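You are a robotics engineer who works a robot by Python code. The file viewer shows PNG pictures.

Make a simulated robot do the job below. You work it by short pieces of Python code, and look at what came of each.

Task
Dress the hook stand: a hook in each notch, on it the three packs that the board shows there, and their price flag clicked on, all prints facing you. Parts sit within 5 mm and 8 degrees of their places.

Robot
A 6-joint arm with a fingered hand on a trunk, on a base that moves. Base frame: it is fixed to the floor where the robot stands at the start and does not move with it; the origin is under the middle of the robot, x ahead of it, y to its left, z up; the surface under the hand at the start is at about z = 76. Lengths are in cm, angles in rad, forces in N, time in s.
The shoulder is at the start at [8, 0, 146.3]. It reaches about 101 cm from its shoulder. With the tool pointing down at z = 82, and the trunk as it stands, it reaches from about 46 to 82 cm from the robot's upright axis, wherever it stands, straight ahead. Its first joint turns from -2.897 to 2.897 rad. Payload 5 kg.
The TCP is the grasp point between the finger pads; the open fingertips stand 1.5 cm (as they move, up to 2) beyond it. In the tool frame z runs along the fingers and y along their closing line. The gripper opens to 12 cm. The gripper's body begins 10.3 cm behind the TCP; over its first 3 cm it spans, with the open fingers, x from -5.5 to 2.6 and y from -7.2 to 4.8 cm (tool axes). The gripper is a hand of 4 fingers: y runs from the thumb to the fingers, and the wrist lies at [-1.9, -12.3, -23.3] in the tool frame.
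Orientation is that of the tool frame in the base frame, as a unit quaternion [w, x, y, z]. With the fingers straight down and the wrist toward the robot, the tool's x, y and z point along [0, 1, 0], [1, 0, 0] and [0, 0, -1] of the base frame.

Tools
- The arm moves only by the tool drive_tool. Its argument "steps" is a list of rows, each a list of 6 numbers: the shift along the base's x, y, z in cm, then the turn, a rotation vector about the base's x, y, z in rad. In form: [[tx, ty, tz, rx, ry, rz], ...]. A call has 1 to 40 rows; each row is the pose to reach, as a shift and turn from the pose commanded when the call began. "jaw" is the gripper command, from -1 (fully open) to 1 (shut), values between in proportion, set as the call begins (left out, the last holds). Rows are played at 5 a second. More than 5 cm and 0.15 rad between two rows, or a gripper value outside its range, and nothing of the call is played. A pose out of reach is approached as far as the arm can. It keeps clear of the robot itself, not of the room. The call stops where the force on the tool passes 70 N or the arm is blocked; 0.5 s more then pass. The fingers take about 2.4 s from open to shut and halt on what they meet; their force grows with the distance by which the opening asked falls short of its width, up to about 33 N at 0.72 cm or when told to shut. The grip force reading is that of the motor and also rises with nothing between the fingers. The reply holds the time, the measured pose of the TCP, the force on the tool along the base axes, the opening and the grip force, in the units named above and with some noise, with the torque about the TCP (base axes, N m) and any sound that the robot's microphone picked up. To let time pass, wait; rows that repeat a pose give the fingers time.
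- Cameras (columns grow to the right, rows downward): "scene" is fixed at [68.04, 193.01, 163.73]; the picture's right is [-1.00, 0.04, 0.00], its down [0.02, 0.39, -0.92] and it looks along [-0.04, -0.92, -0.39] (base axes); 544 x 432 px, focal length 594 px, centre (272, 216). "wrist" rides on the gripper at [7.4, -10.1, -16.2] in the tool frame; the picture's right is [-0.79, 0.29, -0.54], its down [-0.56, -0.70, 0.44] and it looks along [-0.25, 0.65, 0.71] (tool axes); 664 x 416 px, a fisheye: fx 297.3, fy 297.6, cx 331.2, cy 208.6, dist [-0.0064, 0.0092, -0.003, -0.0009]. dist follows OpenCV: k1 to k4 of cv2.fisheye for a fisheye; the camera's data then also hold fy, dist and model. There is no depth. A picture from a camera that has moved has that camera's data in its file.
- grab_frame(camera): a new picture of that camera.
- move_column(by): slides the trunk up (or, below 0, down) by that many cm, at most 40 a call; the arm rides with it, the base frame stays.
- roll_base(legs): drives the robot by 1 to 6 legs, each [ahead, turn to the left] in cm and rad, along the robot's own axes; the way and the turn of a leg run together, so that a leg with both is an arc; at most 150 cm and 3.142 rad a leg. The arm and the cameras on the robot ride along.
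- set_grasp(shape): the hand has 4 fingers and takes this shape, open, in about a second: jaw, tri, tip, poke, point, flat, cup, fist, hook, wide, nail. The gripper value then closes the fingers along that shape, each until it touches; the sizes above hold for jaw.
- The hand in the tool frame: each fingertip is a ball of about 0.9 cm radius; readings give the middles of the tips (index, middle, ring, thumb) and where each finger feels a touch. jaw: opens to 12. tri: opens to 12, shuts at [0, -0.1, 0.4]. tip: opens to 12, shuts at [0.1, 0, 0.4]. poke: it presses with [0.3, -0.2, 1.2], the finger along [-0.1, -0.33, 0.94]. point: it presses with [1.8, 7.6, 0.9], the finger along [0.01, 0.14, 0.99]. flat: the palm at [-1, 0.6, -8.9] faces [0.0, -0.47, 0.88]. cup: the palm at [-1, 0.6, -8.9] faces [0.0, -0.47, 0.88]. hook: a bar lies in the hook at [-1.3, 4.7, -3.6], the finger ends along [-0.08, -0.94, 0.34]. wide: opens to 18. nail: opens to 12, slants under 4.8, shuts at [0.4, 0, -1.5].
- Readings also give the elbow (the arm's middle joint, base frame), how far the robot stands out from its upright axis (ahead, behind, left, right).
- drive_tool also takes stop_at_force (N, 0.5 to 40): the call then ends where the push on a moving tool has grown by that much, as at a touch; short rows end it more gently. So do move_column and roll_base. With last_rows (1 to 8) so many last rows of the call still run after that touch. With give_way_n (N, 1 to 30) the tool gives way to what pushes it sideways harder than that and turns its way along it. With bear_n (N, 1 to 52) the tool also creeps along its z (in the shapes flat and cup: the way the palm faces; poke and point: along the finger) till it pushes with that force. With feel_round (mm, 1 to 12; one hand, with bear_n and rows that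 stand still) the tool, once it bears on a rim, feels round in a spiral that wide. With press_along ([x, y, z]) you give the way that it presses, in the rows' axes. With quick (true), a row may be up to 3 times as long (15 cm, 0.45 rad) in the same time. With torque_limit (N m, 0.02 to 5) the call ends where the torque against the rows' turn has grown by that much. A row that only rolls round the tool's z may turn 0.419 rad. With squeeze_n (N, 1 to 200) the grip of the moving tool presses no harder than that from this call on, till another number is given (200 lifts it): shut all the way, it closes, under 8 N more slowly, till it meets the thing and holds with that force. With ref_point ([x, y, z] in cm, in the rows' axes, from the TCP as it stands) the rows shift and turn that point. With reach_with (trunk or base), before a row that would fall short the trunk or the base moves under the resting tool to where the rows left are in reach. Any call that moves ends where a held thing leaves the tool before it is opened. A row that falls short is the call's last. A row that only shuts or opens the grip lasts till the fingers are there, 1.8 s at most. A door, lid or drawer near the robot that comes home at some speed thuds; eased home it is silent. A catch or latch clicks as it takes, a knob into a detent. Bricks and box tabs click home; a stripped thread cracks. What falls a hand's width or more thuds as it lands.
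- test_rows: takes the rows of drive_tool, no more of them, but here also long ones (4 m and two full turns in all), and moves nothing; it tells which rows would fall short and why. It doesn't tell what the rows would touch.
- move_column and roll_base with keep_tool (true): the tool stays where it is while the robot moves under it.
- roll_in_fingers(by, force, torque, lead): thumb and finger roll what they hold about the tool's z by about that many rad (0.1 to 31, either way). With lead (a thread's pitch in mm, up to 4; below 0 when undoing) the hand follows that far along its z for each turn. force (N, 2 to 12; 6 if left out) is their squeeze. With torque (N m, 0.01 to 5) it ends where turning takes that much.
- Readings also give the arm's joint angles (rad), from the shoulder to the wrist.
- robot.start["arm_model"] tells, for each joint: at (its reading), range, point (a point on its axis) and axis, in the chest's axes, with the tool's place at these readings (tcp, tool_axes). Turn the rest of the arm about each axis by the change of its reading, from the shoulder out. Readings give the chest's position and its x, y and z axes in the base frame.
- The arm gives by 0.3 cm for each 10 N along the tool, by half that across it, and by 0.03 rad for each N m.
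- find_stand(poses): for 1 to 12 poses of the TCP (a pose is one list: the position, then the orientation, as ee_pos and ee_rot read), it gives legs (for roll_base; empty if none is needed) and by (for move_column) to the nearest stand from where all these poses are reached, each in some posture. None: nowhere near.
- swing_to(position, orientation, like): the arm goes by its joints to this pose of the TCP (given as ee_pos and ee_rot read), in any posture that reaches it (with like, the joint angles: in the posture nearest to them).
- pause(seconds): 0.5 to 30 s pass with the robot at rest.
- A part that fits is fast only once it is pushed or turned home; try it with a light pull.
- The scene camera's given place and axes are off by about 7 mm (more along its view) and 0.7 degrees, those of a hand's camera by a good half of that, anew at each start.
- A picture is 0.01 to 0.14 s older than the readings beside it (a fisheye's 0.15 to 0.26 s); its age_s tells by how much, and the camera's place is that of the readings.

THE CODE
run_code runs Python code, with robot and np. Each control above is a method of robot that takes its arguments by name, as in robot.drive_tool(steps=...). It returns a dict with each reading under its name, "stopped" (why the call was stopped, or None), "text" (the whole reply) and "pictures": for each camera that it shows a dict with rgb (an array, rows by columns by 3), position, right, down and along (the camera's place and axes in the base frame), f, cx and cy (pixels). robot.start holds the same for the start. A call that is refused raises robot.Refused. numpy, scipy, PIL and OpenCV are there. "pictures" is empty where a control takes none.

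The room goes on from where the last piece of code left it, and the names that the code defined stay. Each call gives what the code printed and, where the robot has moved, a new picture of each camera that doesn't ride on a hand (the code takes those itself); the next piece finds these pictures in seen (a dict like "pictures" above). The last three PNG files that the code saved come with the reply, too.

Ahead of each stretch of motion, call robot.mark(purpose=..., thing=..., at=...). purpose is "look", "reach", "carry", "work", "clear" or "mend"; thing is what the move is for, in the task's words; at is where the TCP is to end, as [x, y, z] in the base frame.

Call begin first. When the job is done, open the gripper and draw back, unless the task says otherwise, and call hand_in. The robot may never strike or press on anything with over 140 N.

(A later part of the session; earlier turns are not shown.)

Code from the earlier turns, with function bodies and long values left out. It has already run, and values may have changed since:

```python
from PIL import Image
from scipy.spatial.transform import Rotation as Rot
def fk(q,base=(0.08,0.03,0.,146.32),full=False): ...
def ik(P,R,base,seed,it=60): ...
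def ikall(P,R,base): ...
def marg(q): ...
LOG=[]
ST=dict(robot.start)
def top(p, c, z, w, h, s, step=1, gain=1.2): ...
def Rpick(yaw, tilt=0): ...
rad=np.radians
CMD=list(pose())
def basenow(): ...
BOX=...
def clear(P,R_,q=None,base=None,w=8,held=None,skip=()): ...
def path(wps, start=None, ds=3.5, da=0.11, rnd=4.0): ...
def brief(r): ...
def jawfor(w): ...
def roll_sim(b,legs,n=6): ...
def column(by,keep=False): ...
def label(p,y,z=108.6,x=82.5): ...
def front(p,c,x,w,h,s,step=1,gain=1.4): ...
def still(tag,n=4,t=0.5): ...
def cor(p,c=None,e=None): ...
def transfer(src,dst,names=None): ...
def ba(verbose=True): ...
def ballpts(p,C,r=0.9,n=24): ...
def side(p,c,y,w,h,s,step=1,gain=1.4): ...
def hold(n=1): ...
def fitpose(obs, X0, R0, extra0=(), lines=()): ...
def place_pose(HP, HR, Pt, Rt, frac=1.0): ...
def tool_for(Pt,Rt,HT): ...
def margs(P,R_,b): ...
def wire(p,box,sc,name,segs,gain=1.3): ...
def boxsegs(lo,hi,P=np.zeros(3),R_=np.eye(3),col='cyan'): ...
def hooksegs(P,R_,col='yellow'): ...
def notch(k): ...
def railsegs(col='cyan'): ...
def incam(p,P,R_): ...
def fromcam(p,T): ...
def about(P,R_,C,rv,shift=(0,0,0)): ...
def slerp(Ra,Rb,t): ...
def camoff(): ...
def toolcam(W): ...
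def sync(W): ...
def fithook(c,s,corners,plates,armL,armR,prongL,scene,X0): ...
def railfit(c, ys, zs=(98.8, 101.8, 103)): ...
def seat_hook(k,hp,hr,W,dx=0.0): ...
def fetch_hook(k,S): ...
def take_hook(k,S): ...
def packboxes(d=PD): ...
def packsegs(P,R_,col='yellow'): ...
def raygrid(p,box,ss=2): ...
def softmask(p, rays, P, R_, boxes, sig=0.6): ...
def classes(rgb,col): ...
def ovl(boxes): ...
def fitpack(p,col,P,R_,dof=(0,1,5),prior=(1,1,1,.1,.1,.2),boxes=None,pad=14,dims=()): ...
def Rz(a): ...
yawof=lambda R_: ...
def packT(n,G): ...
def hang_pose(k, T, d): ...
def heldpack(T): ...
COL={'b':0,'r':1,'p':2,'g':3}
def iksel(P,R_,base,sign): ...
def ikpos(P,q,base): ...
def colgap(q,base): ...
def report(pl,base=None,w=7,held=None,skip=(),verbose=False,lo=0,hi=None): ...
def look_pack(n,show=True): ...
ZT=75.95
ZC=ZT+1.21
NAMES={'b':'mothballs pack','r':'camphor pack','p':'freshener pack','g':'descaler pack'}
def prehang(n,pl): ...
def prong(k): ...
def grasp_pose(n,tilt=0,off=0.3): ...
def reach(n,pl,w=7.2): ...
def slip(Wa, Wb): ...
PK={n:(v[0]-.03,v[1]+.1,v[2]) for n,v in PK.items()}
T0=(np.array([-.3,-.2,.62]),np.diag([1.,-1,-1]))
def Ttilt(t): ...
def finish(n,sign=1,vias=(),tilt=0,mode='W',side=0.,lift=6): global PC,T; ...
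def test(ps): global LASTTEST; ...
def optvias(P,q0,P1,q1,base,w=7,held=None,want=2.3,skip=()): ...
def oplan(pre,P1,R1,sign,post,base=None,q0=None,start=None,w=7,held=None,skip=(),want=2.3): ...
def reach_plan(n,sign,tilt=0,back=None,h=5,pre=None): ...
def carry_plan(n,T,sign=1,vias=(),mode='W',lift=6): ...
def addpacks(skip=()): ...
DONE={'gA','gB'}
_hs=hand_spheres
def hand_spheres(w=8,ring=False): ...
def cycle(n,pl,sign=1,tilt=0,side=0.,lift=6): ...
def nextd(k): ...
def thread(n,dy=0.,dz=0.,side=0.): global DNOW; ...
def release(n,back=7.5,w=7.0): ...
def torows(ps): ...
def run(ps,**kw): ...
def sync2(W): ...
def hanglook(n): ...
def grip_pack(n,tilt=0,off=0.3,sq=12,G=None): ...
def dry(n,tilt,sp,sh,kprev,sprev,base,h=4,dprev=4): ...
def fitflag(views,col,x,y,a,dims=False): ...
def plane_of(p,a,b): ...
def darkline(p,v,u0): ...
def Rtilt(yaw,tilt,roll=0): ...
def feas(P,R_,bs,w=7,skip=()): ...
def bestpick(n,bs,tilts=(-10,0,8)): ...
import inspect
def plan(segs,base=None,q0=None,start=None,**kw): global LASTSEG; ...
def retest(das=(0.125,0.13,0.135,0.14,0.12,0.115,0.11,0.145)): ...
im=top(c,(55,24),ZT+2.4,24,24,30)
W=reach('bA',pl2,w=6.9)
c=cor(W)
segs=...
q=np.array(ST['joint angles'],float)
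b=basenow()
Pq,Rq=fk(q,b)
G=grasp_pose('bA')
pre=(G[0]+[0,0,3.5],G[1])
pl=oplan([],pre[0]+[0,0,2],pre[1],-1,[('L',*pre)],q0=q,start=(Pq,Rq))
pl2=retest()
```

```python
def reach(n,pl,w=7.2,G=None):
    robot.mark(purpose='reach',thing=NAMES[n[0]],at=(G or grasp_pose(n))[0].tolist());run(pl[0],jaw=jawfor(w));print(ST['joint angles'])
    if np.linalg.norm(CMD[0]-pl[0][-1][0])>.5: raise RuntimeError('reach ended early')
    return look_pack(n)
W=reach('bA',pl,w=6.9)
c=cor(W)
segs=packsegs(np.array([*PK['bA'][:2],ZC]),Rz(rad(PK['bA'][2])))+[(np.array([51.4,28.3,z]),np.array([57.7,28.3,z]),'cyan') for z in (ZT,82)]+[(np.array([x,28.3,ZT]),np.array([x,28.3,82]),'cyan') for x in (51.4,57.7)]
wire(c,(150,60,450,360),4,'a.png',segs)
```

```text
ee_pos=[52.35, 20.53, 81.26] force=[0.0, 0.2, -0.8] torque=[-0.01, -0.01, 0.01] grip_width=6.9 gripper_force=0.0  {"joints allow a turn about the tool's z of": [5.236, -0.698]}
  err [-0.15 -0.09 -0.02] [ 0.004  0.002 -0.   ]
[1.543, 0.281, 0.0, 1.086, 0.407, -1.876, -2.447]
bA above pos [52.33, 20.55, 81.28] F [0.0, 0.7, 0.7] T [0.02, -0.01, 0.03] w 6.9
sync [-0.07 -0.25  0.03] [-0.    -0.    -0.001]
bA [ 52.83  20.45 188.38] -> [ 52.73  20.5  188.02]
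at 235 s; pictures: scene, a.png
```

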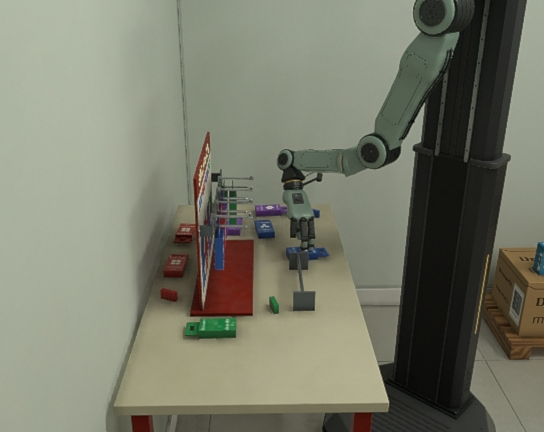

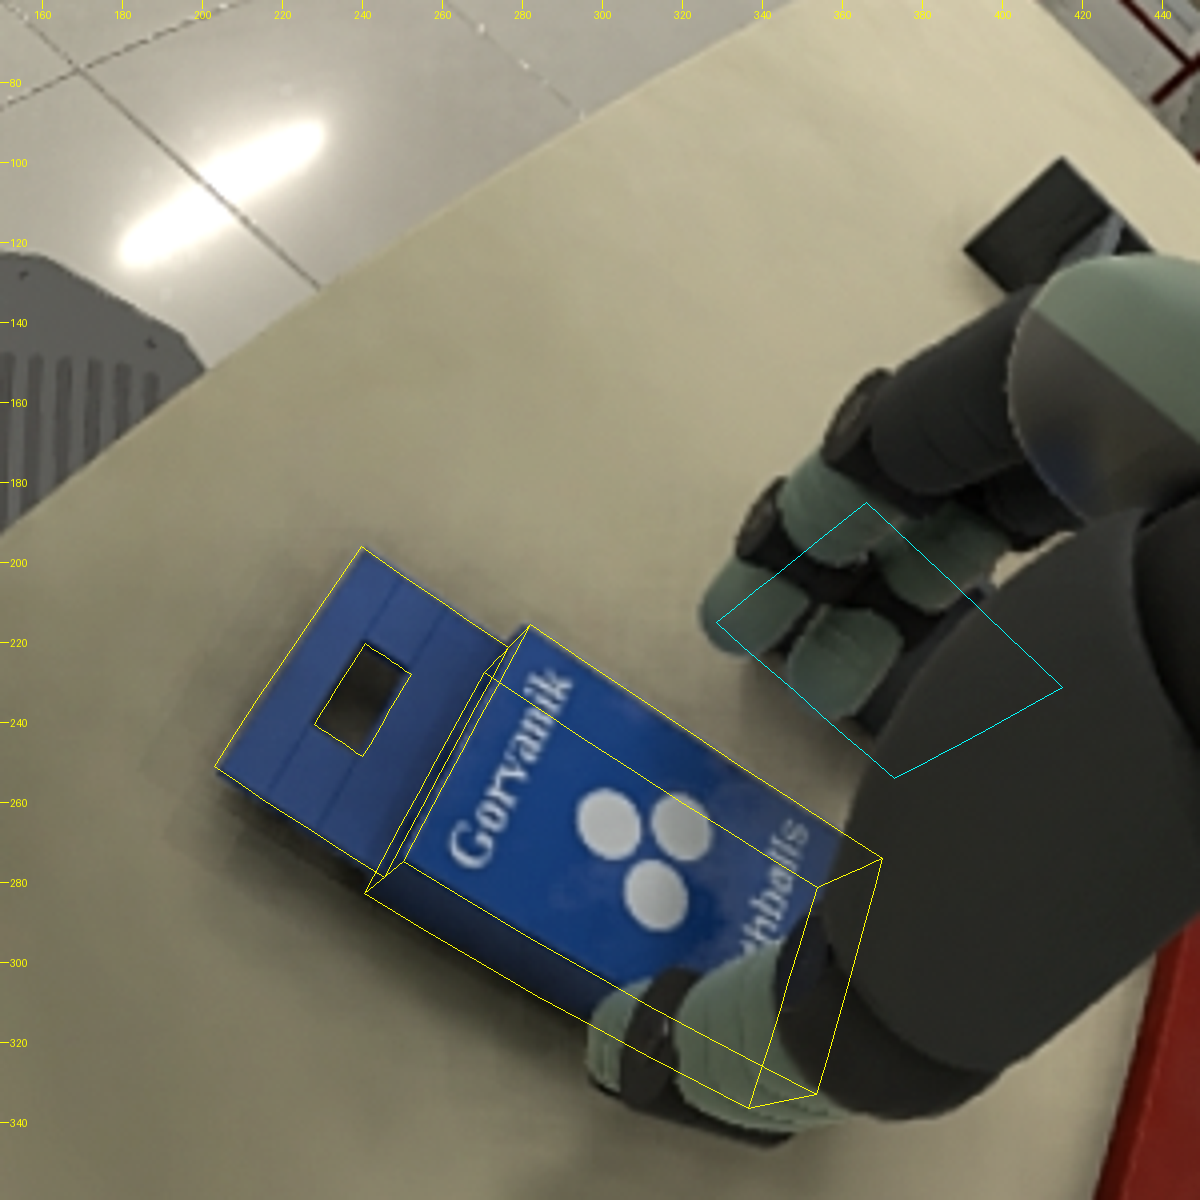

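```python
def grip_pack(n,tilt=0,off=0.3,sq=12,G=None):
    G=G or grasp_pose(n,tilt,off)
    r=run(path([G],ds=1.6),stop_at_force=4)
    if r['stopped']: return None
    r=run(hold(1),jaw=1,squeeze_n=sq)
    W=still(n+' shut',4);sync(W);x,y,a=PK[n];c=cor(W)
    Pn,Rn,box=fitpack(c,n[0],[x,y,ZC],Rz(rad(a)))
    print('pack',Pn.round(2),np.degrees(Rot.from_matrix(Rn@Rz(rad(a)).T).as_rotvec()).round(1))
    wire(c,box,4,'a.png',packsegs(Pn,Rn))
    return (CMD[1].T@(Pn-CMD[0]),CMD[1].T@Rn),incam(c,Pn,Rn)
def prehang(n,pl):
    k=COL[n[0]];robot.mark(purpose='carry',thing=NAMES[n[0]],at=pl[0][-1][0].tolist())
    r=run(pl[0]);print(ST['joint angles'])
    if np.linalg.norm(CMD[0]-pl[0][-1][0])>.5: raise RuntimeError('carry ended early')
    return hanglook(n)
ok=finish('bA',-1,side=0.1,lift=5.5);print('threaded',ok)
if ok: DONE.add('bA')
```

```text
ee_pos=[52.38, 20.9, 77.8] force=[0.3, 0.2, 0.0] torque=[-0.01, 0.0, -0.01] grip_width=6.9 gripper_force=0.1  {"joints allow a turn about the tool's z of": [2.269, -0.698]}
  err [-0.02  0.22  0.02] [0.004 0.    0.004]
ee_pos=[52.38, 20.9, 77.77] force=[-0.4, 0.3, -0.1] torque=[0.04, -0.01, 0.05] grip_width=5.07 gripper_force=11.8  {'mean force': [-0.17, -0.03, -0.07], 'touch': [[1.13, 2.71, 0.47], [-1.15, 2.67, 0.52], None, [-0.05, -3.03, 0.38]], "joints allow a turn about the tool's z of": [2.269, -0.698]}
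  err [-0.02  0.22 -0.01] [0.004 0.    0.004]
bA shut pos [52.39, 20.89, 77.78] F [-0.2, -0.4, 0.1] T [0.06, -0.03, -0.01] w 5.09
sync [-0.05  0.04 -0.02] [ 0.002 -0.001  0.006]
pack [52.67 20.81 77.16] [0.  0.  1.4]
28 rows len 37 rot 3.0; margin (0.09, 'j', 5, 'row', 2) clear (1.1, 'arm1', 'held', 27) col 9.6 q [ 0.08 -0.03  1.04 -1.67 -1.39 -2.56]
test: ok
ee_pos=[67.15, 47.68, 92.74] force=[-0.2, 0.2, 0.6] torque=[-0.01, 0.02, 0.0] grip_width=5.01 gripper_force=11.9  {'touch': [[1.11, 2.71, 0.54], [-1.02, 2.71, 0.5], None, [-0.04, -3.08, 0.39]], "joints allow a turn about the tool's z of": [1.222, -0.698]}
  err [ 0.21  0.25 -0.05] [ 0.011 -0.004  0.006]
[0.084, -0.026, 0.0, 1.033, -1.676, -1.382, -2.545]
bA pre pos [67.03, 47.55, 92.74] F [0.9, 0.0, -0.7] T [0.0, 0.01, 0.03] w 5.01
sync2 [ 0.06  0.12 -0.11]
hole - tip [-2.57  0.14 -0.23]
print shift 0 0 corr 0.97
7 rows; margin (0.45, 'j', 6, 'row', 0) clear (0.5, 'packs1', 'tip', 5) maxstep 0.06 q [ 0.22  0.15  0.    0.8  -1.77 -1.28 -2.48]
ee_pos=[74.45, 47.59, 92.61] force=[-0.3, 0.5, -1.3] torque=[0.02, -0.01, 0.03] grip_width=5.0 gripper_force=11.7  {'touch': [[1.01, 2.78, 0.53], [-1.09, 2.64, 0.5], None, [0.04, -3.12, 0.39]], "joints allow a turn about the tool's z of": [1.92, -0.349]}
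  err [-0.03  0.11  0.12] [-0.003 -0.001 -0.003]
bA on pos [74.48, 47.59, 92.61] F [0.0, -0.4, -0.9] T [-0.01, -0.01, -0.02] w 5.0
[0.14, -0.11, -0.61]
hole - tip [ 4.83  0.32 -0.23]
threaded True
at 250 s; pictures: scene, a.png
```

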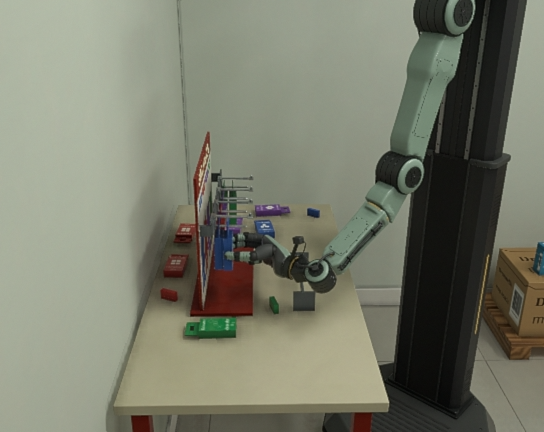

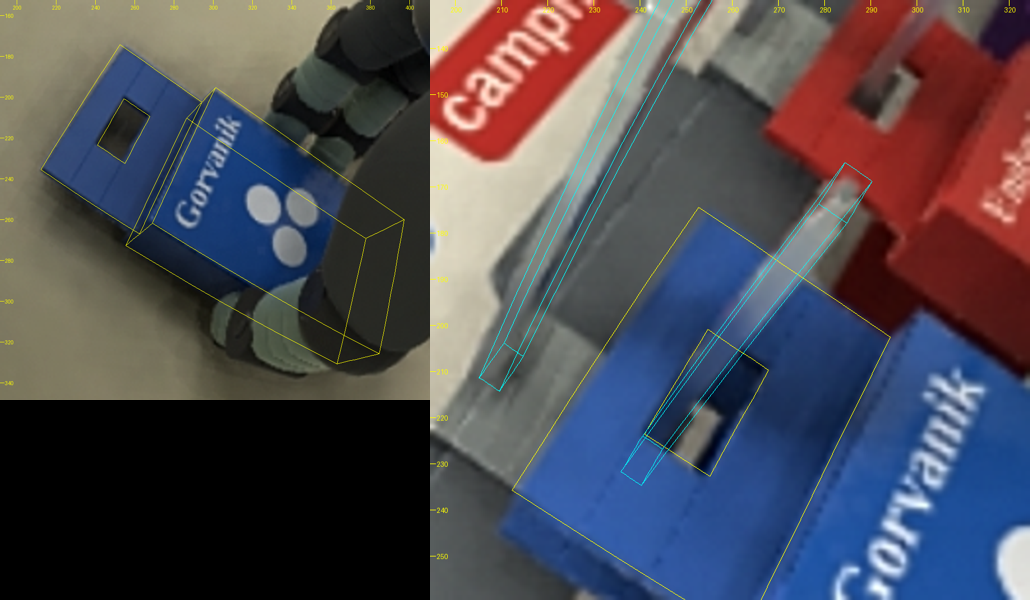

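```python
B=release('bA',w=6.7)
b=basenow();addpacks(['gC'])
for z in (134,137,140,143):
  for tilt in (0,5,10):
    G=grasp_pose('gC',tilt);bz=(*b[:3],z)
    print(z,tilt,[[ (round(marg(q),2),round(q[3],2),q[4:].round(2)) for q in ikall(G[0]+[0,0,h],G[1],bz)] for h in (0,)])
```

```text
ee_pos=[74.48, 47.6, 92.62] force=[-0.4, 0.2, -0.2] torque=[0.01, 0.0, 0.01] grip_width=6.69 gripper_force=0.0  {'mean force': [0.02, -0.05, -0.19], "joints allow a turn about the tool's z of": [1.92, -0.349]}
  err [0.   0.12 0.13] [-0.003 -0.001 -0.003]
None
134 0 [[(np.float64(0.16), np.float64(0.77), array([ 2.57,  1.84, -1.09])), (np.float64(0.16), np.float64(0.77), array([-0.57, -1.84,  2.05]))]]
134 5 [[(np.float64(0.17), np.float64(0.89), array([ 2.54,  1.84, -1.06])), (np.float64(0.17), np.float64(0.89), array([-0.6 , -1.84,  2.08]))]]
134 10 [[(np.float64(0.19), np.float64(0.99), array([ 2.5 ,  1.81, -1.03])), (np.float64(0.19), np.float64(0.99), array([-0.64, -1.81,  2.11]))]]
137 0 [[(np.float64(0.27), np.float64(0.61), array([ 2.59,  1.74, -1.02])), (np.float64(0.27), np.float64(0.61), array([-0.55, -1.74,  2.12]))]]
137 5 [[(np.float64(0.26), np.float64(0.76), array([ 2.55,  1.75, -1.  ])), (np.float64(0.26), np.float64(0.76), array([-0.59, -1.75,  2.14]))]]
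137 10 [[(np.float64(0.27), np.float64(0.87), array([ 2.51,  1.73, -0.97])), (np.float64(0.27), np.float64(0.87), array([-0.63, -1.73,  2.18]))]]
140 0 [[]]
140 5 [[(np.float64(0.3), np.float64(0.58), array([ 2.56,  1.64, -0.93])), (np.float64(0.37), np.float64(0.58), array([-0.58, -1.64,  2.21]))]]
140 10 [[(np.float64(0.34), np.float64(0.73), array([ 2.52,  1.64, -0.9 ])), (np.float64(0.37), np.float64(0.73), array([-0.62, -1.64,  2.24]))]]
143 0 [[]]
143 5 [[]]
143 10 [[(np.float64(0.34), np.float64(0.5), array([ 2.52,  1.51, -0.81])), (np.float64(0.47), np.float64(0.5), array([-0.62, -1.51,  2.33]))]]
at 251 s; pictures: scene
```

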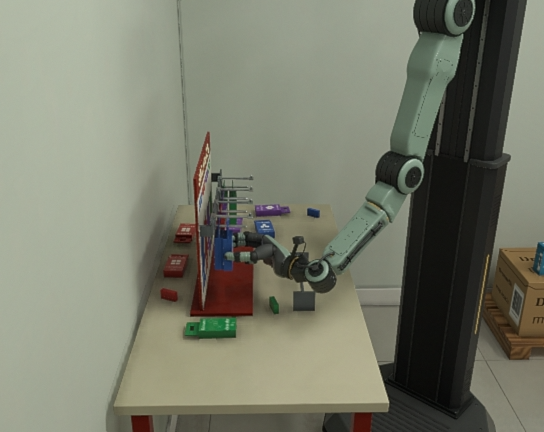

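```python
def _plan0(segs,base=None,q0=None,start=None,ds=4.0,da=0.13,dq=0.17,rnd=1.0):
    base=base or basenow();P,R_=start or CMD
    q=ik(P,R_,base,np.array(ST['joint angles'] if q0 is None else q0,float));Q=[q]
    for s in segs:
        P1,R1=np.array(s[1],float),s[2]
        if s[0]=='L':
            n=int(max(np.linalg.norm(P1-P)/1,np.linalg.norm(Rot.from_matrix(R1@R_.T).as_rotvec())/.04))+2
            for t in np.linspace(0,1,n)[1:]:
                q=ik(P+(P1-P)*t,slerp(R_,R1,t),base,q)
                if q is None: print('no IK on line',P+(P1-P)*t);return None
                Q.append(q)
        else:
            q1=iksel(P1,R1,base,s[3]);qa=q.copy()
            if q1 is None: print('no IK at',P1);return None
            V=np.array([P]+[np.array(v,float) for v in (s[4] if len(s)>4 else [])]+[P1]);u=np.r_[0,np.cumsum(np.linalg.norm(np.diff(V,axis=0),axis=1))];u/=u[-1]
            if s[0]=='V':u=np.linspace(0,1,len(V))
            for t in np.linspace(0,1,52)[1:]:
                if s[0]=='J': q=qa+(q1-qa)*t
                else:
                    q=q.copy();q[4:]=(qa+(q1-qa)*t)[4:];pt=np.array([np.interp(t,u,V[:,k]) for k in range(3)]);q=ikpos(pt,q,base)
                    if q is None: print('no IK on the way',pt,t);return None
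                Q.append(q)
            q=q1
        P,R_=P1,R1
    Q=np.array(Q);F=[fk(q,base) for q in Q]
    L=[max(np.linalg.norm(b[0]-a[0])/ds,np.linalg.norm(Rot.from_matrix(b[1]@a[1].T).as_rotvec())/da,np.abs(qb-qa).max()/dq,1e-5) for a,b,qa,qb in zip(F,F[1:],Q,Q[1:])]
    s=np.r_[0,np.cumsum(L)];x=np.where(Q[1:,5]*Q[:-1,5]<0)[0];sc=None
    if len(x): i=x[0];sc=s[i]+(s[i+1]-s[i])*Q[i,5]/(Q[i,5]-Q[i+1,5])
    if sc is not None and 2<sc<s[-1]-2:
        n1=int(np.ceil(sc-.55+.5));v=np.ones(n1);v[0]=.5;t1=np.cumsum(v)/v.sum()*(sc-.55)
        n2=int(np.ceil(s[-1]-sc-.55+.5));v=np.ones(n2);v[-1]=.5;ts=np.r_[t1,sc+.55,sc+.55+np.cumsum(v)/v.sum()*(s[-1]-sc-.55)]
    else:
        n=max(1,int(np.ceil(s[-1]+(1 if s[-1]>2 else 0))));v=np.ones(n)
        if n>3:v[0]=v[-1]=.5
        ts=np.cumsum(v)/v.sum()*s[-1]
    out=[];qs=[]
    for t in ts:
        h=max(0,min(rnd,t,s[-1]-t));tt=np.clip(t+np.linspace(-h,h,7),0,s[-1]);q=np.array([np.interp(tt,s,Q[:,k]).mean() for k in range(7)]);qs.append(q);out.append(fk(q,base))
    out[-1]=(P,R_)
    return out,np.array(qs)
b=basenow();addpacks(['gC']);DZ=b[3]-137
G=grasp_pose('gC',5);bz=(*b[:3],137)
for sp in (-1,1):
    print('pick sign',sp)
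    pl=oplan([('L',B,CMD[1])],G[0]+[0,0,4.5+DZ],G[1],sp,[]);report(pl,w=7,lo=2)
    print(' descent',clear(G[0]+[0,0,4.5+DZ/2],G[1],iksel(G[0]+[0,0,4.5],G[1],bz,sp),(*b[:3],137+DZ/2),7)[:2],clear(*G,iksel(*G,bz,sp),bz,7)[:3])
    Tt=Ttilt(5);H=hang_pose(3,Tt,[-2.6,0,0])
    report(oplan([('L',G[0]+[0,0,5],G[1])],H[0]-[2,0,0],H[1],1,[('L',*H)],bz,iksel(*G,bz,sp),G,6,heldpack(Tt)),bz,6,heldpack(Tt),lo=2)
```

```text
pick sign -1
no IK on the way [69.332 53.956 95.354] 0.39215686274509803
 descent [(2.7, 'board', 'fing'), (3.4, 'rail', 'fing')] [(0.3, 'table', 'tip'), (1.7, 'plate', 'tip'), (2.7, 'board', 'fing')]
29 rows len 82 rot 2.2; margin (0.14, 'j', 5, 'row', 2) clear (0.4, 'packs1', 'held', 12) col 4.4 q [ 1.26 -0.3   1.74  0.76  0.27  0.87]
pick sign 1
52 rows len 26 rot 6.3; margin (0.13, 'j', 5, 'row', 51) clear (2.0, 'rail', 'fing', 49) col 4.9 q [ 0.22  0.67  0.95  2.53  1.88 -1.09]
 descent [(2.7, 'board', 'fing'), (3.4, 'rail', 'fing')] [(0.3, 'table', 'tip'), (1.7, 'plate', 'tip'), (2.7, 'board', 'fing')]
23 rows len 58 rot 1.9; margin (0.14, 'j', 5, 'row', 2) clear (0.5, 'prong3', 'held', 17) col 3.8 q [ 1.26 -0.3   1.74  0.76  0.27  0.87]
at 251 s; pictures: none, as the robot has not moved
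```

```python
FLIP={}
def grasp_pose(n,tilt=0,off=0.3,flip=None,dyaw=0):
    flip=FLIP.get(n,False) if flip is None else flip
    x,y,a=PK[n];t=np.array([np.cos(rad(a)),np.sin(rad(a)),0]);R_=Rpick(rad(a+dyaw+(180 if flip else 0)),rad(tilt))
    return np.array([x,y,ZC+.62])+off*t+R_@[0,.22,0],R_
def Tof(n,G):
    x,y,a=PK[n];return G[1].T@(np.array([x,y,ZC])-G[0]),G[1].T@Rz(rad(a))
def feas2(P,R_,bs,w=7,skip=('table',),sign=0,held=None):
    o=(-9,None)
    for q in ikall(P,R_,bs):
        if q[5]*sign<0: continue
        m=min(marg(q),q[3]-.35,(colgap(q,bs)-4.2)/10+.05);c=clear(P,R_,q,bs,w,held,skip)[0][0];v=min(m,(c-.5)/5+.08)
        if v>o[0]:o=(v,q)
    return o
addpacks(list(PK))
sk=('table','packs1','packs2','packs3','packs4','tabs1','tabs2','tabs3','tabs4')
GS={'bB':(0,grasp_pose('bB',8,1.0,True)),'pA':(2,grasp_pose('pA',8,1.0,True)),'pB':(2,grasp_pose('pB',0,.3,False)),'pBf':(2,grasp_pose('pB',8,1.0,True)),'rA':(1,([92.15,0.4,77.8],Rpick(rad(99),0)))}
GrC2=(np.array([92.3,25.5,77.8]),Rtilt(87.5+25,55,0))
res=[]
for hd in (1.57,0.8,0.):
 for cx in (8,12,16,20,24):
  for cy in (-8,-3,2,7,12,17):
   if np.hypot(cx-44,cy+22)<36.5: continue
   for z in (128,134,140,146,152):
    bs=(cx,cy,hd,z);row={}
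    for n,(k,G) in GS.items():
        G=(np.array(G[0],float),G[1]);Tn=Tof(n[:2],G)
        row[n]=min(feas2(G[0]+[0,0,h],G[1],bs,7,sk+('wall',))[0] for h in (0,5))
        row[n+'h']=min(feas2(*hang_pose(k,Tn if n!='rA' else T0,[d,0,0]),bs,6,sk)[0] for d in (-4,4.8))
    row['rC']=feas2(*GrC2,bs,7,sk+('wall','board','plate'))[0]
    res.append((bs,row))
def sc(r): return min(r['bB'],r['bBh'],r['pA'],r['pAh'],max(min(r['pB'],r['pBh']),min(r['pBf'],r['pBfh'])),r['rA'],r['rAh'])
def sc2(r): return sum(v>0.04 for v in r.values())
for bs,r in sorted(res,key=lambda t:(-sc2(t[1]),-sc(t[1])))[:25]: print(bs,{k:round(float(v),2) for k,v in r.items()})
```

```text
(20, 7, 0.8, 128) {'bB': 0.24, 'bBh': -0.06, 'pA': 0.4, 'pAh': -0.61, 'pB': -0.42, 'pBh': 0.34, 'pBf': 0.29, 'pBfh': -0.61, 'rA': 0.38, 'rAh': 0.21, 'rC': 0.1}
(16, 12, 0.0, 146) {'bB': 0.63, 'bBh': -0.06, 'pA': 0.9, 'pAh': -0.76, 'pB': 0.05, 'pBh': 0.37, 'pBf': 0.76, 'pBfh': -0.76, 'rA': 0.26, 'rAh': 0.25, 'rC': -9.0}
(20, 7, 0.0, 128) {'bB': 0.21, 'bBh': -0.06, 'pA': 0.39, 'pAh': -0.79, 'pB': -0.47, 'pBh': 0.2, 'pBf': 0.23, 'pBfh': -0.79, 'rA': 0.38, 'rAh': 0.11, 'rC': 0.44}
(20, 12, 0.0, 128) {'bB': 0.23, 'bBh': -0.06, 'pA': 0.38, 'pAh': -0.97, 'pB': -0.46, 'pBh': 0.26, 'pBf': 0.28, 'pBfh': -0.97, 'rA': 0.38, 'rAh': 0.15, 'rC': 0.39}
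(20, 17, 0.0, 128) {'bB': 0.19, 'bBh': -0.06, 'pA': 0.36, 'pAh': -0.97, 'pB': -0.44, 'pBh': 0.24, 'pBf': 0.33, 'pBfh': -0.97, 'rA': 0.38, 'rAh': 0.2, 'rC': 0.3}
(24, 12, 0.0, 128) {'bB': 0.19, 'bBh': -0.06, 'pA': 0.34, 'pAh': -0.97, 'pB': -0.53, 'pBh': 0.14, 'pBf': 0.22, 'pBfh': -0.97, 'rA': 0.38, 'rAh': 0.06, 'rC': 0.61}
(24, 12, 0.0, 134) {'bB': 0.19, 'bBh': -0.06, 'pA': 0.51, 'pAh': -0.97, 'pB': -0.4, 'pBh': 0.13, 'pBf': 0.26, 'pBfh': -0.97, 'rA': 0.38, 'rAh': 0.05, 'rC': 0.37}
(24, 12, 0.0, 152) {'bB': 0.17, 'bBh': -0.06, 'pA': 0.84, 'pAh': -0.97, 'pB': 0.09, 'pBh': 0.18, 'pBf': 0.24, 'pBfh': -0.97, 'rA': 0.38, 'rAh': 0.12, 'rC': -9.0}
(24, 17, 0.0, 128) {'bB': 0.14, 'bBh': -0.06, 'pA': 0.32, 'pAh': -0.97, 'pB': -0.5, 'pBh': 0.21, 'pBf': 0.3, 'pBfh': -0.97, 'rA': 0.38, 'rAh': 0.09, 'rC': 0.55}
(24, 17, 0.0, 134) {'bB': 0.3, 'bBh': -0.06, 'pA': 0.48, 'pAh': -0.97, 'pB': -0.37, 'pBh': 0.2, 'pBf': 0.42, 'pBfh': -0.97, 'rA': 0.38, 'rAh': 0.09, 'rC': 0.28}
(12, -3, 1.57, 128) {'bB': 0.38, 'bBh': -0.06, 'pA': 0.57, 'pAh': -0.06, 'pB': -0.18, 'pBh': 0.5, 'pBf': 0.23, 'pBfh': -0.06, 'rA': 0.23, 'rAh': 0.38, 'rC': -9.0}
(12, 2, 1.57, 128) {'bB': 0.24, 'bBh': -0.06, 'pA': 0.55, 'pAh': -0.06, 'pB': -0.16, 'pBh': 0.57, 'pBf': 0.29, 'pBfh': -0.06, 'rA': 0.1, 'rAh': 0.43, 'rC': -9.0}
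(16, 2, 1.57, 128) {'bB': 0.22, 'bBh': -0.06, 'pA': 0.36, 'pAh': -0.06, 'pB': -0.25, 'pBh': 0.5, 'pBf': 0.26, 'pBfh': -0.06, 'rA': 0.38, 'rAh': 0.37, 'rC': -9.0}
(16, 2, 1.57, 134) {'bB': 0.31, 'bBh': -0.06, 'pA': 0.33, 'pAh': -0.06, 'pB': -0.12, 'pBh': 0.5, 'pBf': 0.3, 'pBfh': -0.06, 'rA': 0.28, 'rAh': 0.36, 'rC': -9.0}
(16, 7, 1.57, 128) {'bB': 0.06, 'bBh': -0.06, 'pA': 0.27, 'pAh': -0.06, 'pB': -0.21, 'pBh': 0.59, 'pBf': 0.12, 'pBfh': -0.06, 'rA': 0.38, 'rAh': 0.43, 'rC': -9.0}
(16, 7, 1.57, 134) {'bB': 0.13, 'bBh': -0.06, 'pA': 0.23, 'pAh': -0.06, 'pB': -0.06, 'pBh': 0.59, 'pBf': 0.14, 'pBfh': -0.06, 'rA': 0.11, 'rAh': 0.43, 'rC': -9.0}
(20, 7, 1.57, 128) {'bB': 0.12, 'bBh': -0.06, 'pA': 0.13, 'pAh': -0.06, 'pB': -0.3, 'pBh': 0.51, 'pBf': 0.12, 'pBfh': -0.06, 'rA': 0.38, 'rAh': 0.35, 'rC': -9.0}
(20, 7, 1.57, 134) {'bB': 0.25, 'bBh': -0.06, 'pA': 0.12, 'pAh': -0.06, 'pB': -0.17, 'pBh': 0.51, 'pBf': 0.22, 'pBfh': -0.06, 'rA': 0.38, 'rAh': 0.35, 'rC': -9.0}
(20, 7, 1.57, 140) {'bB': 0.34, 'bBh': -0.06, 'pA': 0.12, 'pAh': -0.06, 'pB': -0.0, 'pBh': 0.51, 'pBf': 0.29, 'pBfh': -0.06, 'rA': 0.2, 'rAh': 0.35, 'rC': -9.0}
(8, -8, 0.8, 128) {'bB': 0.42, 'bBh': -0.06, 'pA': 0.56, 'pAh': -0.06, 'pB': -0.21, 'pBh': 0.38, 'pBf': 0.13, 'pBfh': -0.06, 'rA': 0.38, 'rAh': 0.19, 'rC': -9.0}
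(8, -3, 0.8, 128) {'bB': 0.4, 'bBh': -0.06, 'pA': 0.55, 'pAh': -0.06, 'pB': -0.22, 'pBh': 0.44, 'pBf': 0.19, 'pBfh': -0.06, 'rA': 0.38, 'rAh': 0.33, 'rC': -9.0}
(8, -3, 0.8, 134) {'bB': 0.57, 'bBh': -0.06, 'pA': 0.71, 'pAh': -0.06, 'pB': -0.1, 'pBh': 0.44, 'pBf': 0.33, 'pBfh': -0.06, 'rA': 0.09, 'rAh': 0.21, 'rC': -9.0}
(8, 2, 0.8, 128) {'bB': 0.38, 'bBh': -0.06, 'pA': 0.55, 'pAh': -0.06, 'pB': -0.21, 'pBh': 0.51, 'pBf': 0.25, 'pBfh': -0.06, 'rA': 0.36, 'rAh': 0.38, 'rC': -9.0}
(8, 7, 0.8, 128) {'bB': 0.36, 'bBh': -0.06, 'pA': 0.55, 'pAh': -0.06, 'pB': -0.17, 'pBh': 0.59, 'pBf': 0.31, 'pBfh': -0.06, 'rA': 0.25, 'rAh': 0.44, 'rC': -9.0}
(12, -3, 0.8, 128) {'bB': 0.37, 'bBh': -0.06, 'pA': 0.5, 'pAh': -0.06, 'pB': -0.29, 'pBh': 0.37, 'pBf': 0.17, 'pBfh': -0.06, 'rA': 0.38, 'rAh': 0.27, 'rC': -9.0}
at 251 s; pictures: none, as the robot has not moved
```

```python
for tilt in (0,4,8):
  for off in (0.3,1.0):
    G=grasp_pose('bB',tilt,off,True);Tn=Tof('bB',G)
    for k in (0,1,2):
        print(tilt,off,k,[clear(*hang_pose(k,Tn,[d,0,0]),w=6,skip=sk)[:2] for d in (-4,2.4,4.8)])
```

```text
0 0.3 0 [[(2.5, 'rack', 'cam'), (6.5, 'prong1', 'tip')], [(1.2, 'rack', 'cam'), (2.6, 'prong1', 'ring')], [(1.2, 'prong1', 'ring'), (1.2, 'rack', 'cam')]]
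0 0.3 1 [[(2.9, 'rack', 'cam'), (6.5, 'prong2', 'tip')], [(1.6, 'rack', 'cam'), (2.6, 'prong2', 'ring')], [(1.2, 'prong2', 'ring'), (1.6, 'rack', 'cam')]]
0 0.3 2 [[(6.5, 'prong3', 'tip'), (7.4, 'prong2', 'tip')], [(2.6, 'prong3', 'ring'), (4.0, 'arm3', 'ring')], [(1.2, 'prong3', 'ring'), (3.9, 'arm3', 'ring')]]
0 1.0 0 [[(3.1, 'rack', 'cam'), (6.0, 'prong1', 'tip')], [(1.9, 'rack', 'cam'), (2.2, 'prong1', 'ring')], [(0.5, 'prong1', 'ring'), (1.9, 'rack', 'cam')]]
0 1.0 1 [[(3.4, 'rack', 'cam'), (6.0, 'prong2', 'tip')], [(2.2, 'prong2', 'ring'), (2.2, 'rack', 'cam')], [(0.5, 'prong2', 'ring'), (2.2, 'rack', 'cam')]]
0 1.0 2 [[(6.0, 'prong3', 'tip'), (7.0, 'arm3', 'tip')], [(2.2, 'prong3', 'ring'), (3.4, 'arm3', 'ring')], [(0.5, 'prong3', 'ring'), (3.2, 'arm3', 'ring')]]
4 0.3 0 [[(3.8, 'rack', 'cam'), (6.4, 'prong1', 'tip')], [(2.2, 'prong1', 'ring'), (2.4, 'rack', 'cam')], [(0.8, 'prong1', 'ring'), (2.4, 'rack', 'cam')]]
4 0.3 1 [[(4.1, 'rack', 'cam'), (6.4, 'prong2', 'tip')], [(2.2, 'prong2', 'ring'), (2.7, 'rack', 'cam')], [(0.8, 'prong2', 'ring'), (2.7, 'rack', 'cam')]]
4 0.3 2 [[(6.4, 'prong3', 'tip'), (7.4, 'arm3', 'ring')], [(2.2, 'prong3', 'ring'), (3.7, 'arm3', 'ring')], [(0.8, 'prong3', 'ring'), (3.6, 'arm3', 'ring')]]
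4 1.0 0 [[(4.3, 'rack', 'cam'), (6.0, 'prong1', 'tip')], [(1.8, 'prong1', 'ring'), (3.0, 'arm1', 'ring')], [(0.1, 'prong1', 'ring'), (2.9, 'arm1', 'ring')]]
4 1.0 1 [[(4.6, 'rack', 'cam'), (6.0, 'prong2', 'tip')], [(1.8, 'prong2', 'ring'), (3.0, 'arm2', 'ring')], [(0.1, 'prong2', 'ring'), (2.9, 'arm2', 'ring')]]
4 1.0 2 [[(6.0, 'prong3', 'tip'), (7.0, 'arm3', 'tip')], [(1.8, 'prong3', 'ring'), (3.0, 'arm3', 'ring')], [(0.1, 'prong3', 'ring'), (2.9, 'arm3', 'ring')]]
8 0.3 0 [[(5.0, 'rack', 'cam'), (6.4, 'prong1', 'tip')], [(1.7, 'prong1', 'ring'), (3.3, 'arm1', 'ring')], [(0.5, 'prong1', 'ring'), (2.9, 'arm1', 'palm')]]
8 0.3 1 [[(5.3, 'rack', 'cam'), (6.4, 'prong2', 'tip')], [(1.7, 'prong2', 'ring'), (3.3, 'arm2', 'ring')], [(0.5, 'prong2', 'ring'), (2.9, 'arm2', 'palm')]]
8 0.3 2 [[(6.4, 'prong3', 'tip'), (7.0, 'arm3', 'ring')], [(1.7, 'prong3', 'ring'), (3.3, 'arm3', 'ring')], [(0.5, 'prong3', 'ring'), (2.9, 'arm3', 'palm')]]
8 1.0 0 [[(5.6, 'rack', 'cam'), (6.0, 'prong1', 'tip')], [(1.4, 'prong1', 'ring'), (2.6, 'arm1', 'ring')], [(-0.2, 'prong1', 'ring'), (2.4, 'arm1', 'palm')]]
8 1.0 1 [[(5.8, 'rack', 'cam'), (6.0, 'prong2', 'tip')], [(1.4, 'prong2', 'ring'), (2.6, 'arm2', 'ring')], [(-0.2, 'prong2', 'ring'), (2.4, 'arm2', 'palm')]]
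8 1.0 2 [[(6.0, 'prong3', 'tip'), (6.7, 'arm3', 'ring')], [(1.4, 'prong3', 'ring'), (2.6, 'arm3', 'ring')], [(-0.2, 'prong3', 'ring'), (2.4, 'arm3', 'palm')]]
at 251 s; pictures: none, as the robot has not moved
```

```python
GS={'bB':(0,grasp_pose('bB',3,.3,True),2.4),'pA':(2,grasp_pose('pA',3,.3,True),2.4),'pB':(2,grasp_pose('pB',0,.3,False),4.8),'rA':(1,(np.array([92.15,0.4,77.8]),Rpick(rad(99),0)),4.8)}
Tf=Tof('bB',GS['bB'][1]);ZS=(122,128,134,140,146,152,156)
res=[]
for hd in (1.57,1.2,0.8,0.4):
 for cx in (10,14,18,22):
  for cy in (-6,-1,4,9,14):
   if np.hypot(cx-44,cy+22)<36.5: continue
   row={}
   for z in ZS:
    bs=(cx,cy,hd,z)
    for n,(k,G,d1) in GS.items():
        Tn=Tof(n[:2],G)
        a=min(feas2(G[0]+[0,0,h],G[1],bs,7,sk+('wall',))[0] for h in (0,4))
        c=min(feas2(*hang_pose(k,Tn if n!='rA' else T0,[d,0,0]),bs,6,sk)[0] for d in (-4,d1))
        row.setdefault(n,[]).append((a,c))
    row.setdefault('rC',[]).append((feas2(*GrC2,bs,7,sk+('wall','board','plate'))[0],min(feas2(*hang_pose(1,Tf,[d,0,0]),bs,6,sk)[0] for d in (-4,2.4))))
    row.setdefault('gC',[]).append((1,min(feas2(*hang_pose(3,T0,[d,0,0]),bs,6,sk)[0] for d in (-4,2.4))))
   res.append(((cx,cy,hd),row))
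def zs(v): return ''.join('#' if min(a,c)>.05 else 'p' if a>.05 else 'h' if c>.05 else '.' for a,c in v)
for bs,r in sorted(res,key=lambda t:-sum(('#' in zs(v))*2+('p' in zs(v) and 'h' in zs(v) and '#' not in zs(v)) for v in t[1].values()))[:30]: print(bs,{k:zs(v) for k,v in r.items()})
```

```text
(14, -1, 0.4) {'bB': '#######', 'pA': 'ppppp##', 'pB': 'hhhh#p.', 'rA': '####p..', 'rC': '#hhhhhh', 'gC': '######p'}
(10, -6, 1.57) {'bB': '#####pp', 'pA': '######h', 'pB': 'hhh#...', 'rA': '#h.....', 'rC': 'hhhhhh.', 'gC': '#####pp'}
(14, -1, 1.57) {'bB': '######p', 'pA': '######h', 'pB': 'hhh#h..', 'rA': '###....', 'rC': 'hhhhhhh', 'gC': '######p'}
(10, -6, 1.2) {'bB': '######p', 'pA': '######h', 'pB': 'hhh#...', 'rA': '##.....', 'rC': 'hhhhhhh', 'gC': '#####pp'}
(10, -1, 1.2) {'bB': '######p', 'pA': '######h', 'pB': 'hhh#...', 'rA': '##h....', 'rC': 'hhhhhhh', 'gC': '######p'}
(14, -1, 1.2) {'bB': '#######', 'pA': '#######', 'pB': 'hhhh#..', 'rA': '###h...', 'rC': 'hhhhhhh', 'gC': '######p'}
(14, 4, 1.2) {'bB': '#######', 'pA': '#######', 'pB': 'hhh#h..', 'rA': '###h...', 'rC': 'hhhhhhh', 'gC': '#######'}
(18, 4, 1.2) {'bB': '#######', 'pA': '#ppp###', 'pB': 'hhhh#h.', 'rA': '####h..', 'rC': 'h....hh', 'gC': '#######'}
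(10, 4, 0.8) {'bB': '#######', 'pA': '#######', 'pB': 'hhh#h..', 'rA': '###h...', 'rC': 'hhhhhhh', 'gC': '######p'}
(14, -1, 0.8) {'bB': '#######', 'pA': '#pppp##', 'pB': 'hhhh#..', 'rA': '####...', 'rC': 'hhhhhhh', 'gC': '######p'}
(14, 4, 0.8) {'bB': '#######', 'pA': 'pppppp#', 'pB': 'hhhh#..', 'rA': '####...', 'rC': 'hh..hhh', 'gC': '#######'}
(10, -1, 0.4) {'bB': '######p', 'pA': '##pp###', 'pB': 'hhhh#..', 'rA': '###p...', 'rC': 'hhhhhhh', 'gC': '######p'}
(10, 4, 0.4) {'bB': '#######', 'pA': '#pppp##', 'pB': 'hhhh#..', 'rA': '####...', 'rC': 'hhhhhhh', 'gC': '######p'}
(10, 9, 0.4) {'bB': '#######', 'pA': 'ppppp##', 'pB': 'hhh#h..', 'rA': '###h...', 'rC': 'hh..hhh', 'gC': '#######'}
(14, 4, 0.4) {'bB': '#######', 'pA': 'pppppp#', 'pB': 'hhhh#..', 'rA': '####...', 'rC': 'hh..hhh', 'gC': '#######'}
(18, 4, 0.4) {'bB': '#######', 'pA': 'ppppppp', 'pB': 'hhhhh#.', 'rA': '#####..', 'rC': '#p...hh', 'gC': '#######'}
(22, 14, 1.2) {'bB': 'pppppp#', 'pA': '#######', 'pB': '....hhh', 'rA': '####hh.', 'rC': 'p.....h', 'gC': 'ppppp##'}
(10, -6, 0.8) {'bB': '######p', 'pA': '#######', 'pB': 'hhhhp..', 'rA': '##p....', 'rC': 'hhhhhhh', 'gC': '#####pp'}
(18, 4, 0.8) {'bB': '#######', 'pA': 'ppppppp', 'pB': 'hhhh#h.', 'rA': '#####..', 'rC': 'p.....h', 'gC': '#ppp###'}
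(10, -6, 0.4) {'bB': '#####pp', 'pA': '#######', 'pB': 'hhhhpp.', 'rA': '##pp...', 'rC': 'hhhhhhh', 'gC': '#####pp'}
(10, -1, 1.57) {'bB': '######p', 'pA': '######h', 'pB': 'hhhh...', 'rA': '#hh....', 'rC': 'hhhhhhh', 'gC': '#####pp'}
(14, 4, 1.57) {'bB': '#######', 'pA': '######h', 'pB': 'hhhhh..', 'rA': '##hh...', 'rC': 'hhhhhhh', 'gC': '######p'}
(14, 9, 1.57) {'bB': '#######', 'pA': '######h', 'pB': 'hhhhh..', 'rA': '##hhh..', 'rC': 'hhhhhhh', 'gC': '######p'}
(18, 4, 1.57) {'bB': '#######', 'pA': '#######', 'pB': 'hhhhh..', 'rA': '###hh..', 'rC': 'hhhhhhh', 'gC': '#######'}
(18, 9, 1.57) {'bB': 'h######', 'pA': '#######', 'pB': 'hhhhhh.', 'rA': '###hh..', 'rC': 'hhhhhhh', 'gC': '#######'}
(18, 14, 1.57) {'bB': 'hhh##hh', 'pA': '######h', 'pB': 'hhhhhh.', 'rA': '##hhh..', 'rC': 'hhhhhhh', 'gC': '#######'}
(22, 9, 1.57) {'bB': 'h######', 'pA': '#######', 'pB': 'hhhhhh.', 'rA': '####h..', 'rC': 'hhhhhhh', 'gC': '#######'}
(10, 4, 1.2) {'bB': '#######', 'pA': '######h', 'pB': 'hhhhh..', 'rA': '##hh...', 'rC': 'hhhhhhh', 'gC': '######p'}
(10, 9, 1.2) {'bB': '#######', 'pA': '######h', 'pB': 'hhhhh..', 'rA': '#hhh...', 'rC': 'hhhhhhh', 'gC': '######p'}
(14, 9, 1.2) {'bB': '#######', 'pA': '######h', 'pB': 'hhhhhh.', 'rA': '###hh..', 'rC': 'hhhhhhh', 'gC': '#######'}
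at 251 s; pictures: none, as the robot has not moved
```

```python
print(robot.start['text'][-700:] if 'text' in robot.start else robot.start.keys())
ims=[Image.fromarray(LOG[i]['rgb'].astype(np.uint8)) for i in (0,1,37,42)]
im=Image.new('RGB',(1328,832))
for j,a in enumerate(ims): im.paste(a,((j%2)*664,(j//2)*416))
im.save('a.png')
Image.fromarray(robot.start['pictures']['scene']['rgb']).resize((1088,864)).save('b.png')
```

```text
time: 0.0
ee_pos: [68.94, -18.99, 126.65]
ee_rot: [0.0, 0.707, 0.707, 0.002]
force: [0.2, -1.0, 0.0]
torque: [0.01, 0.05, -0.01]
grip_width: 11.95
gripper_force: 0.1
shape: jaw
fingertips: [[0.75, 6.81, 0.39], [-1.38, 6.93, 0.56], [-3.64, 6.87, 0.01], [0.01, -6.93, 0.25]]
joint angles: [0.407, 0.843, 0.0, 1.789, 0.267, -2.011, -0.215]
elbow: [38.04, -13.05, 122.24]
trunk travel left (down, up): [-74.3, 9.7]
robot x, y, heading: [-0.06, 0.22, 0.002]
stands out: [78.2, 29.6, 33.8, 33.8]
chest position: [0.08, 0.03, 146.32]
chest axes: [[1.0, 0.0, -0.0001], [0.0, 1.0, 0.0001], [0.0001, -0.0001, 1.0]]
at 251 s; pictures: a.png, b.png
```

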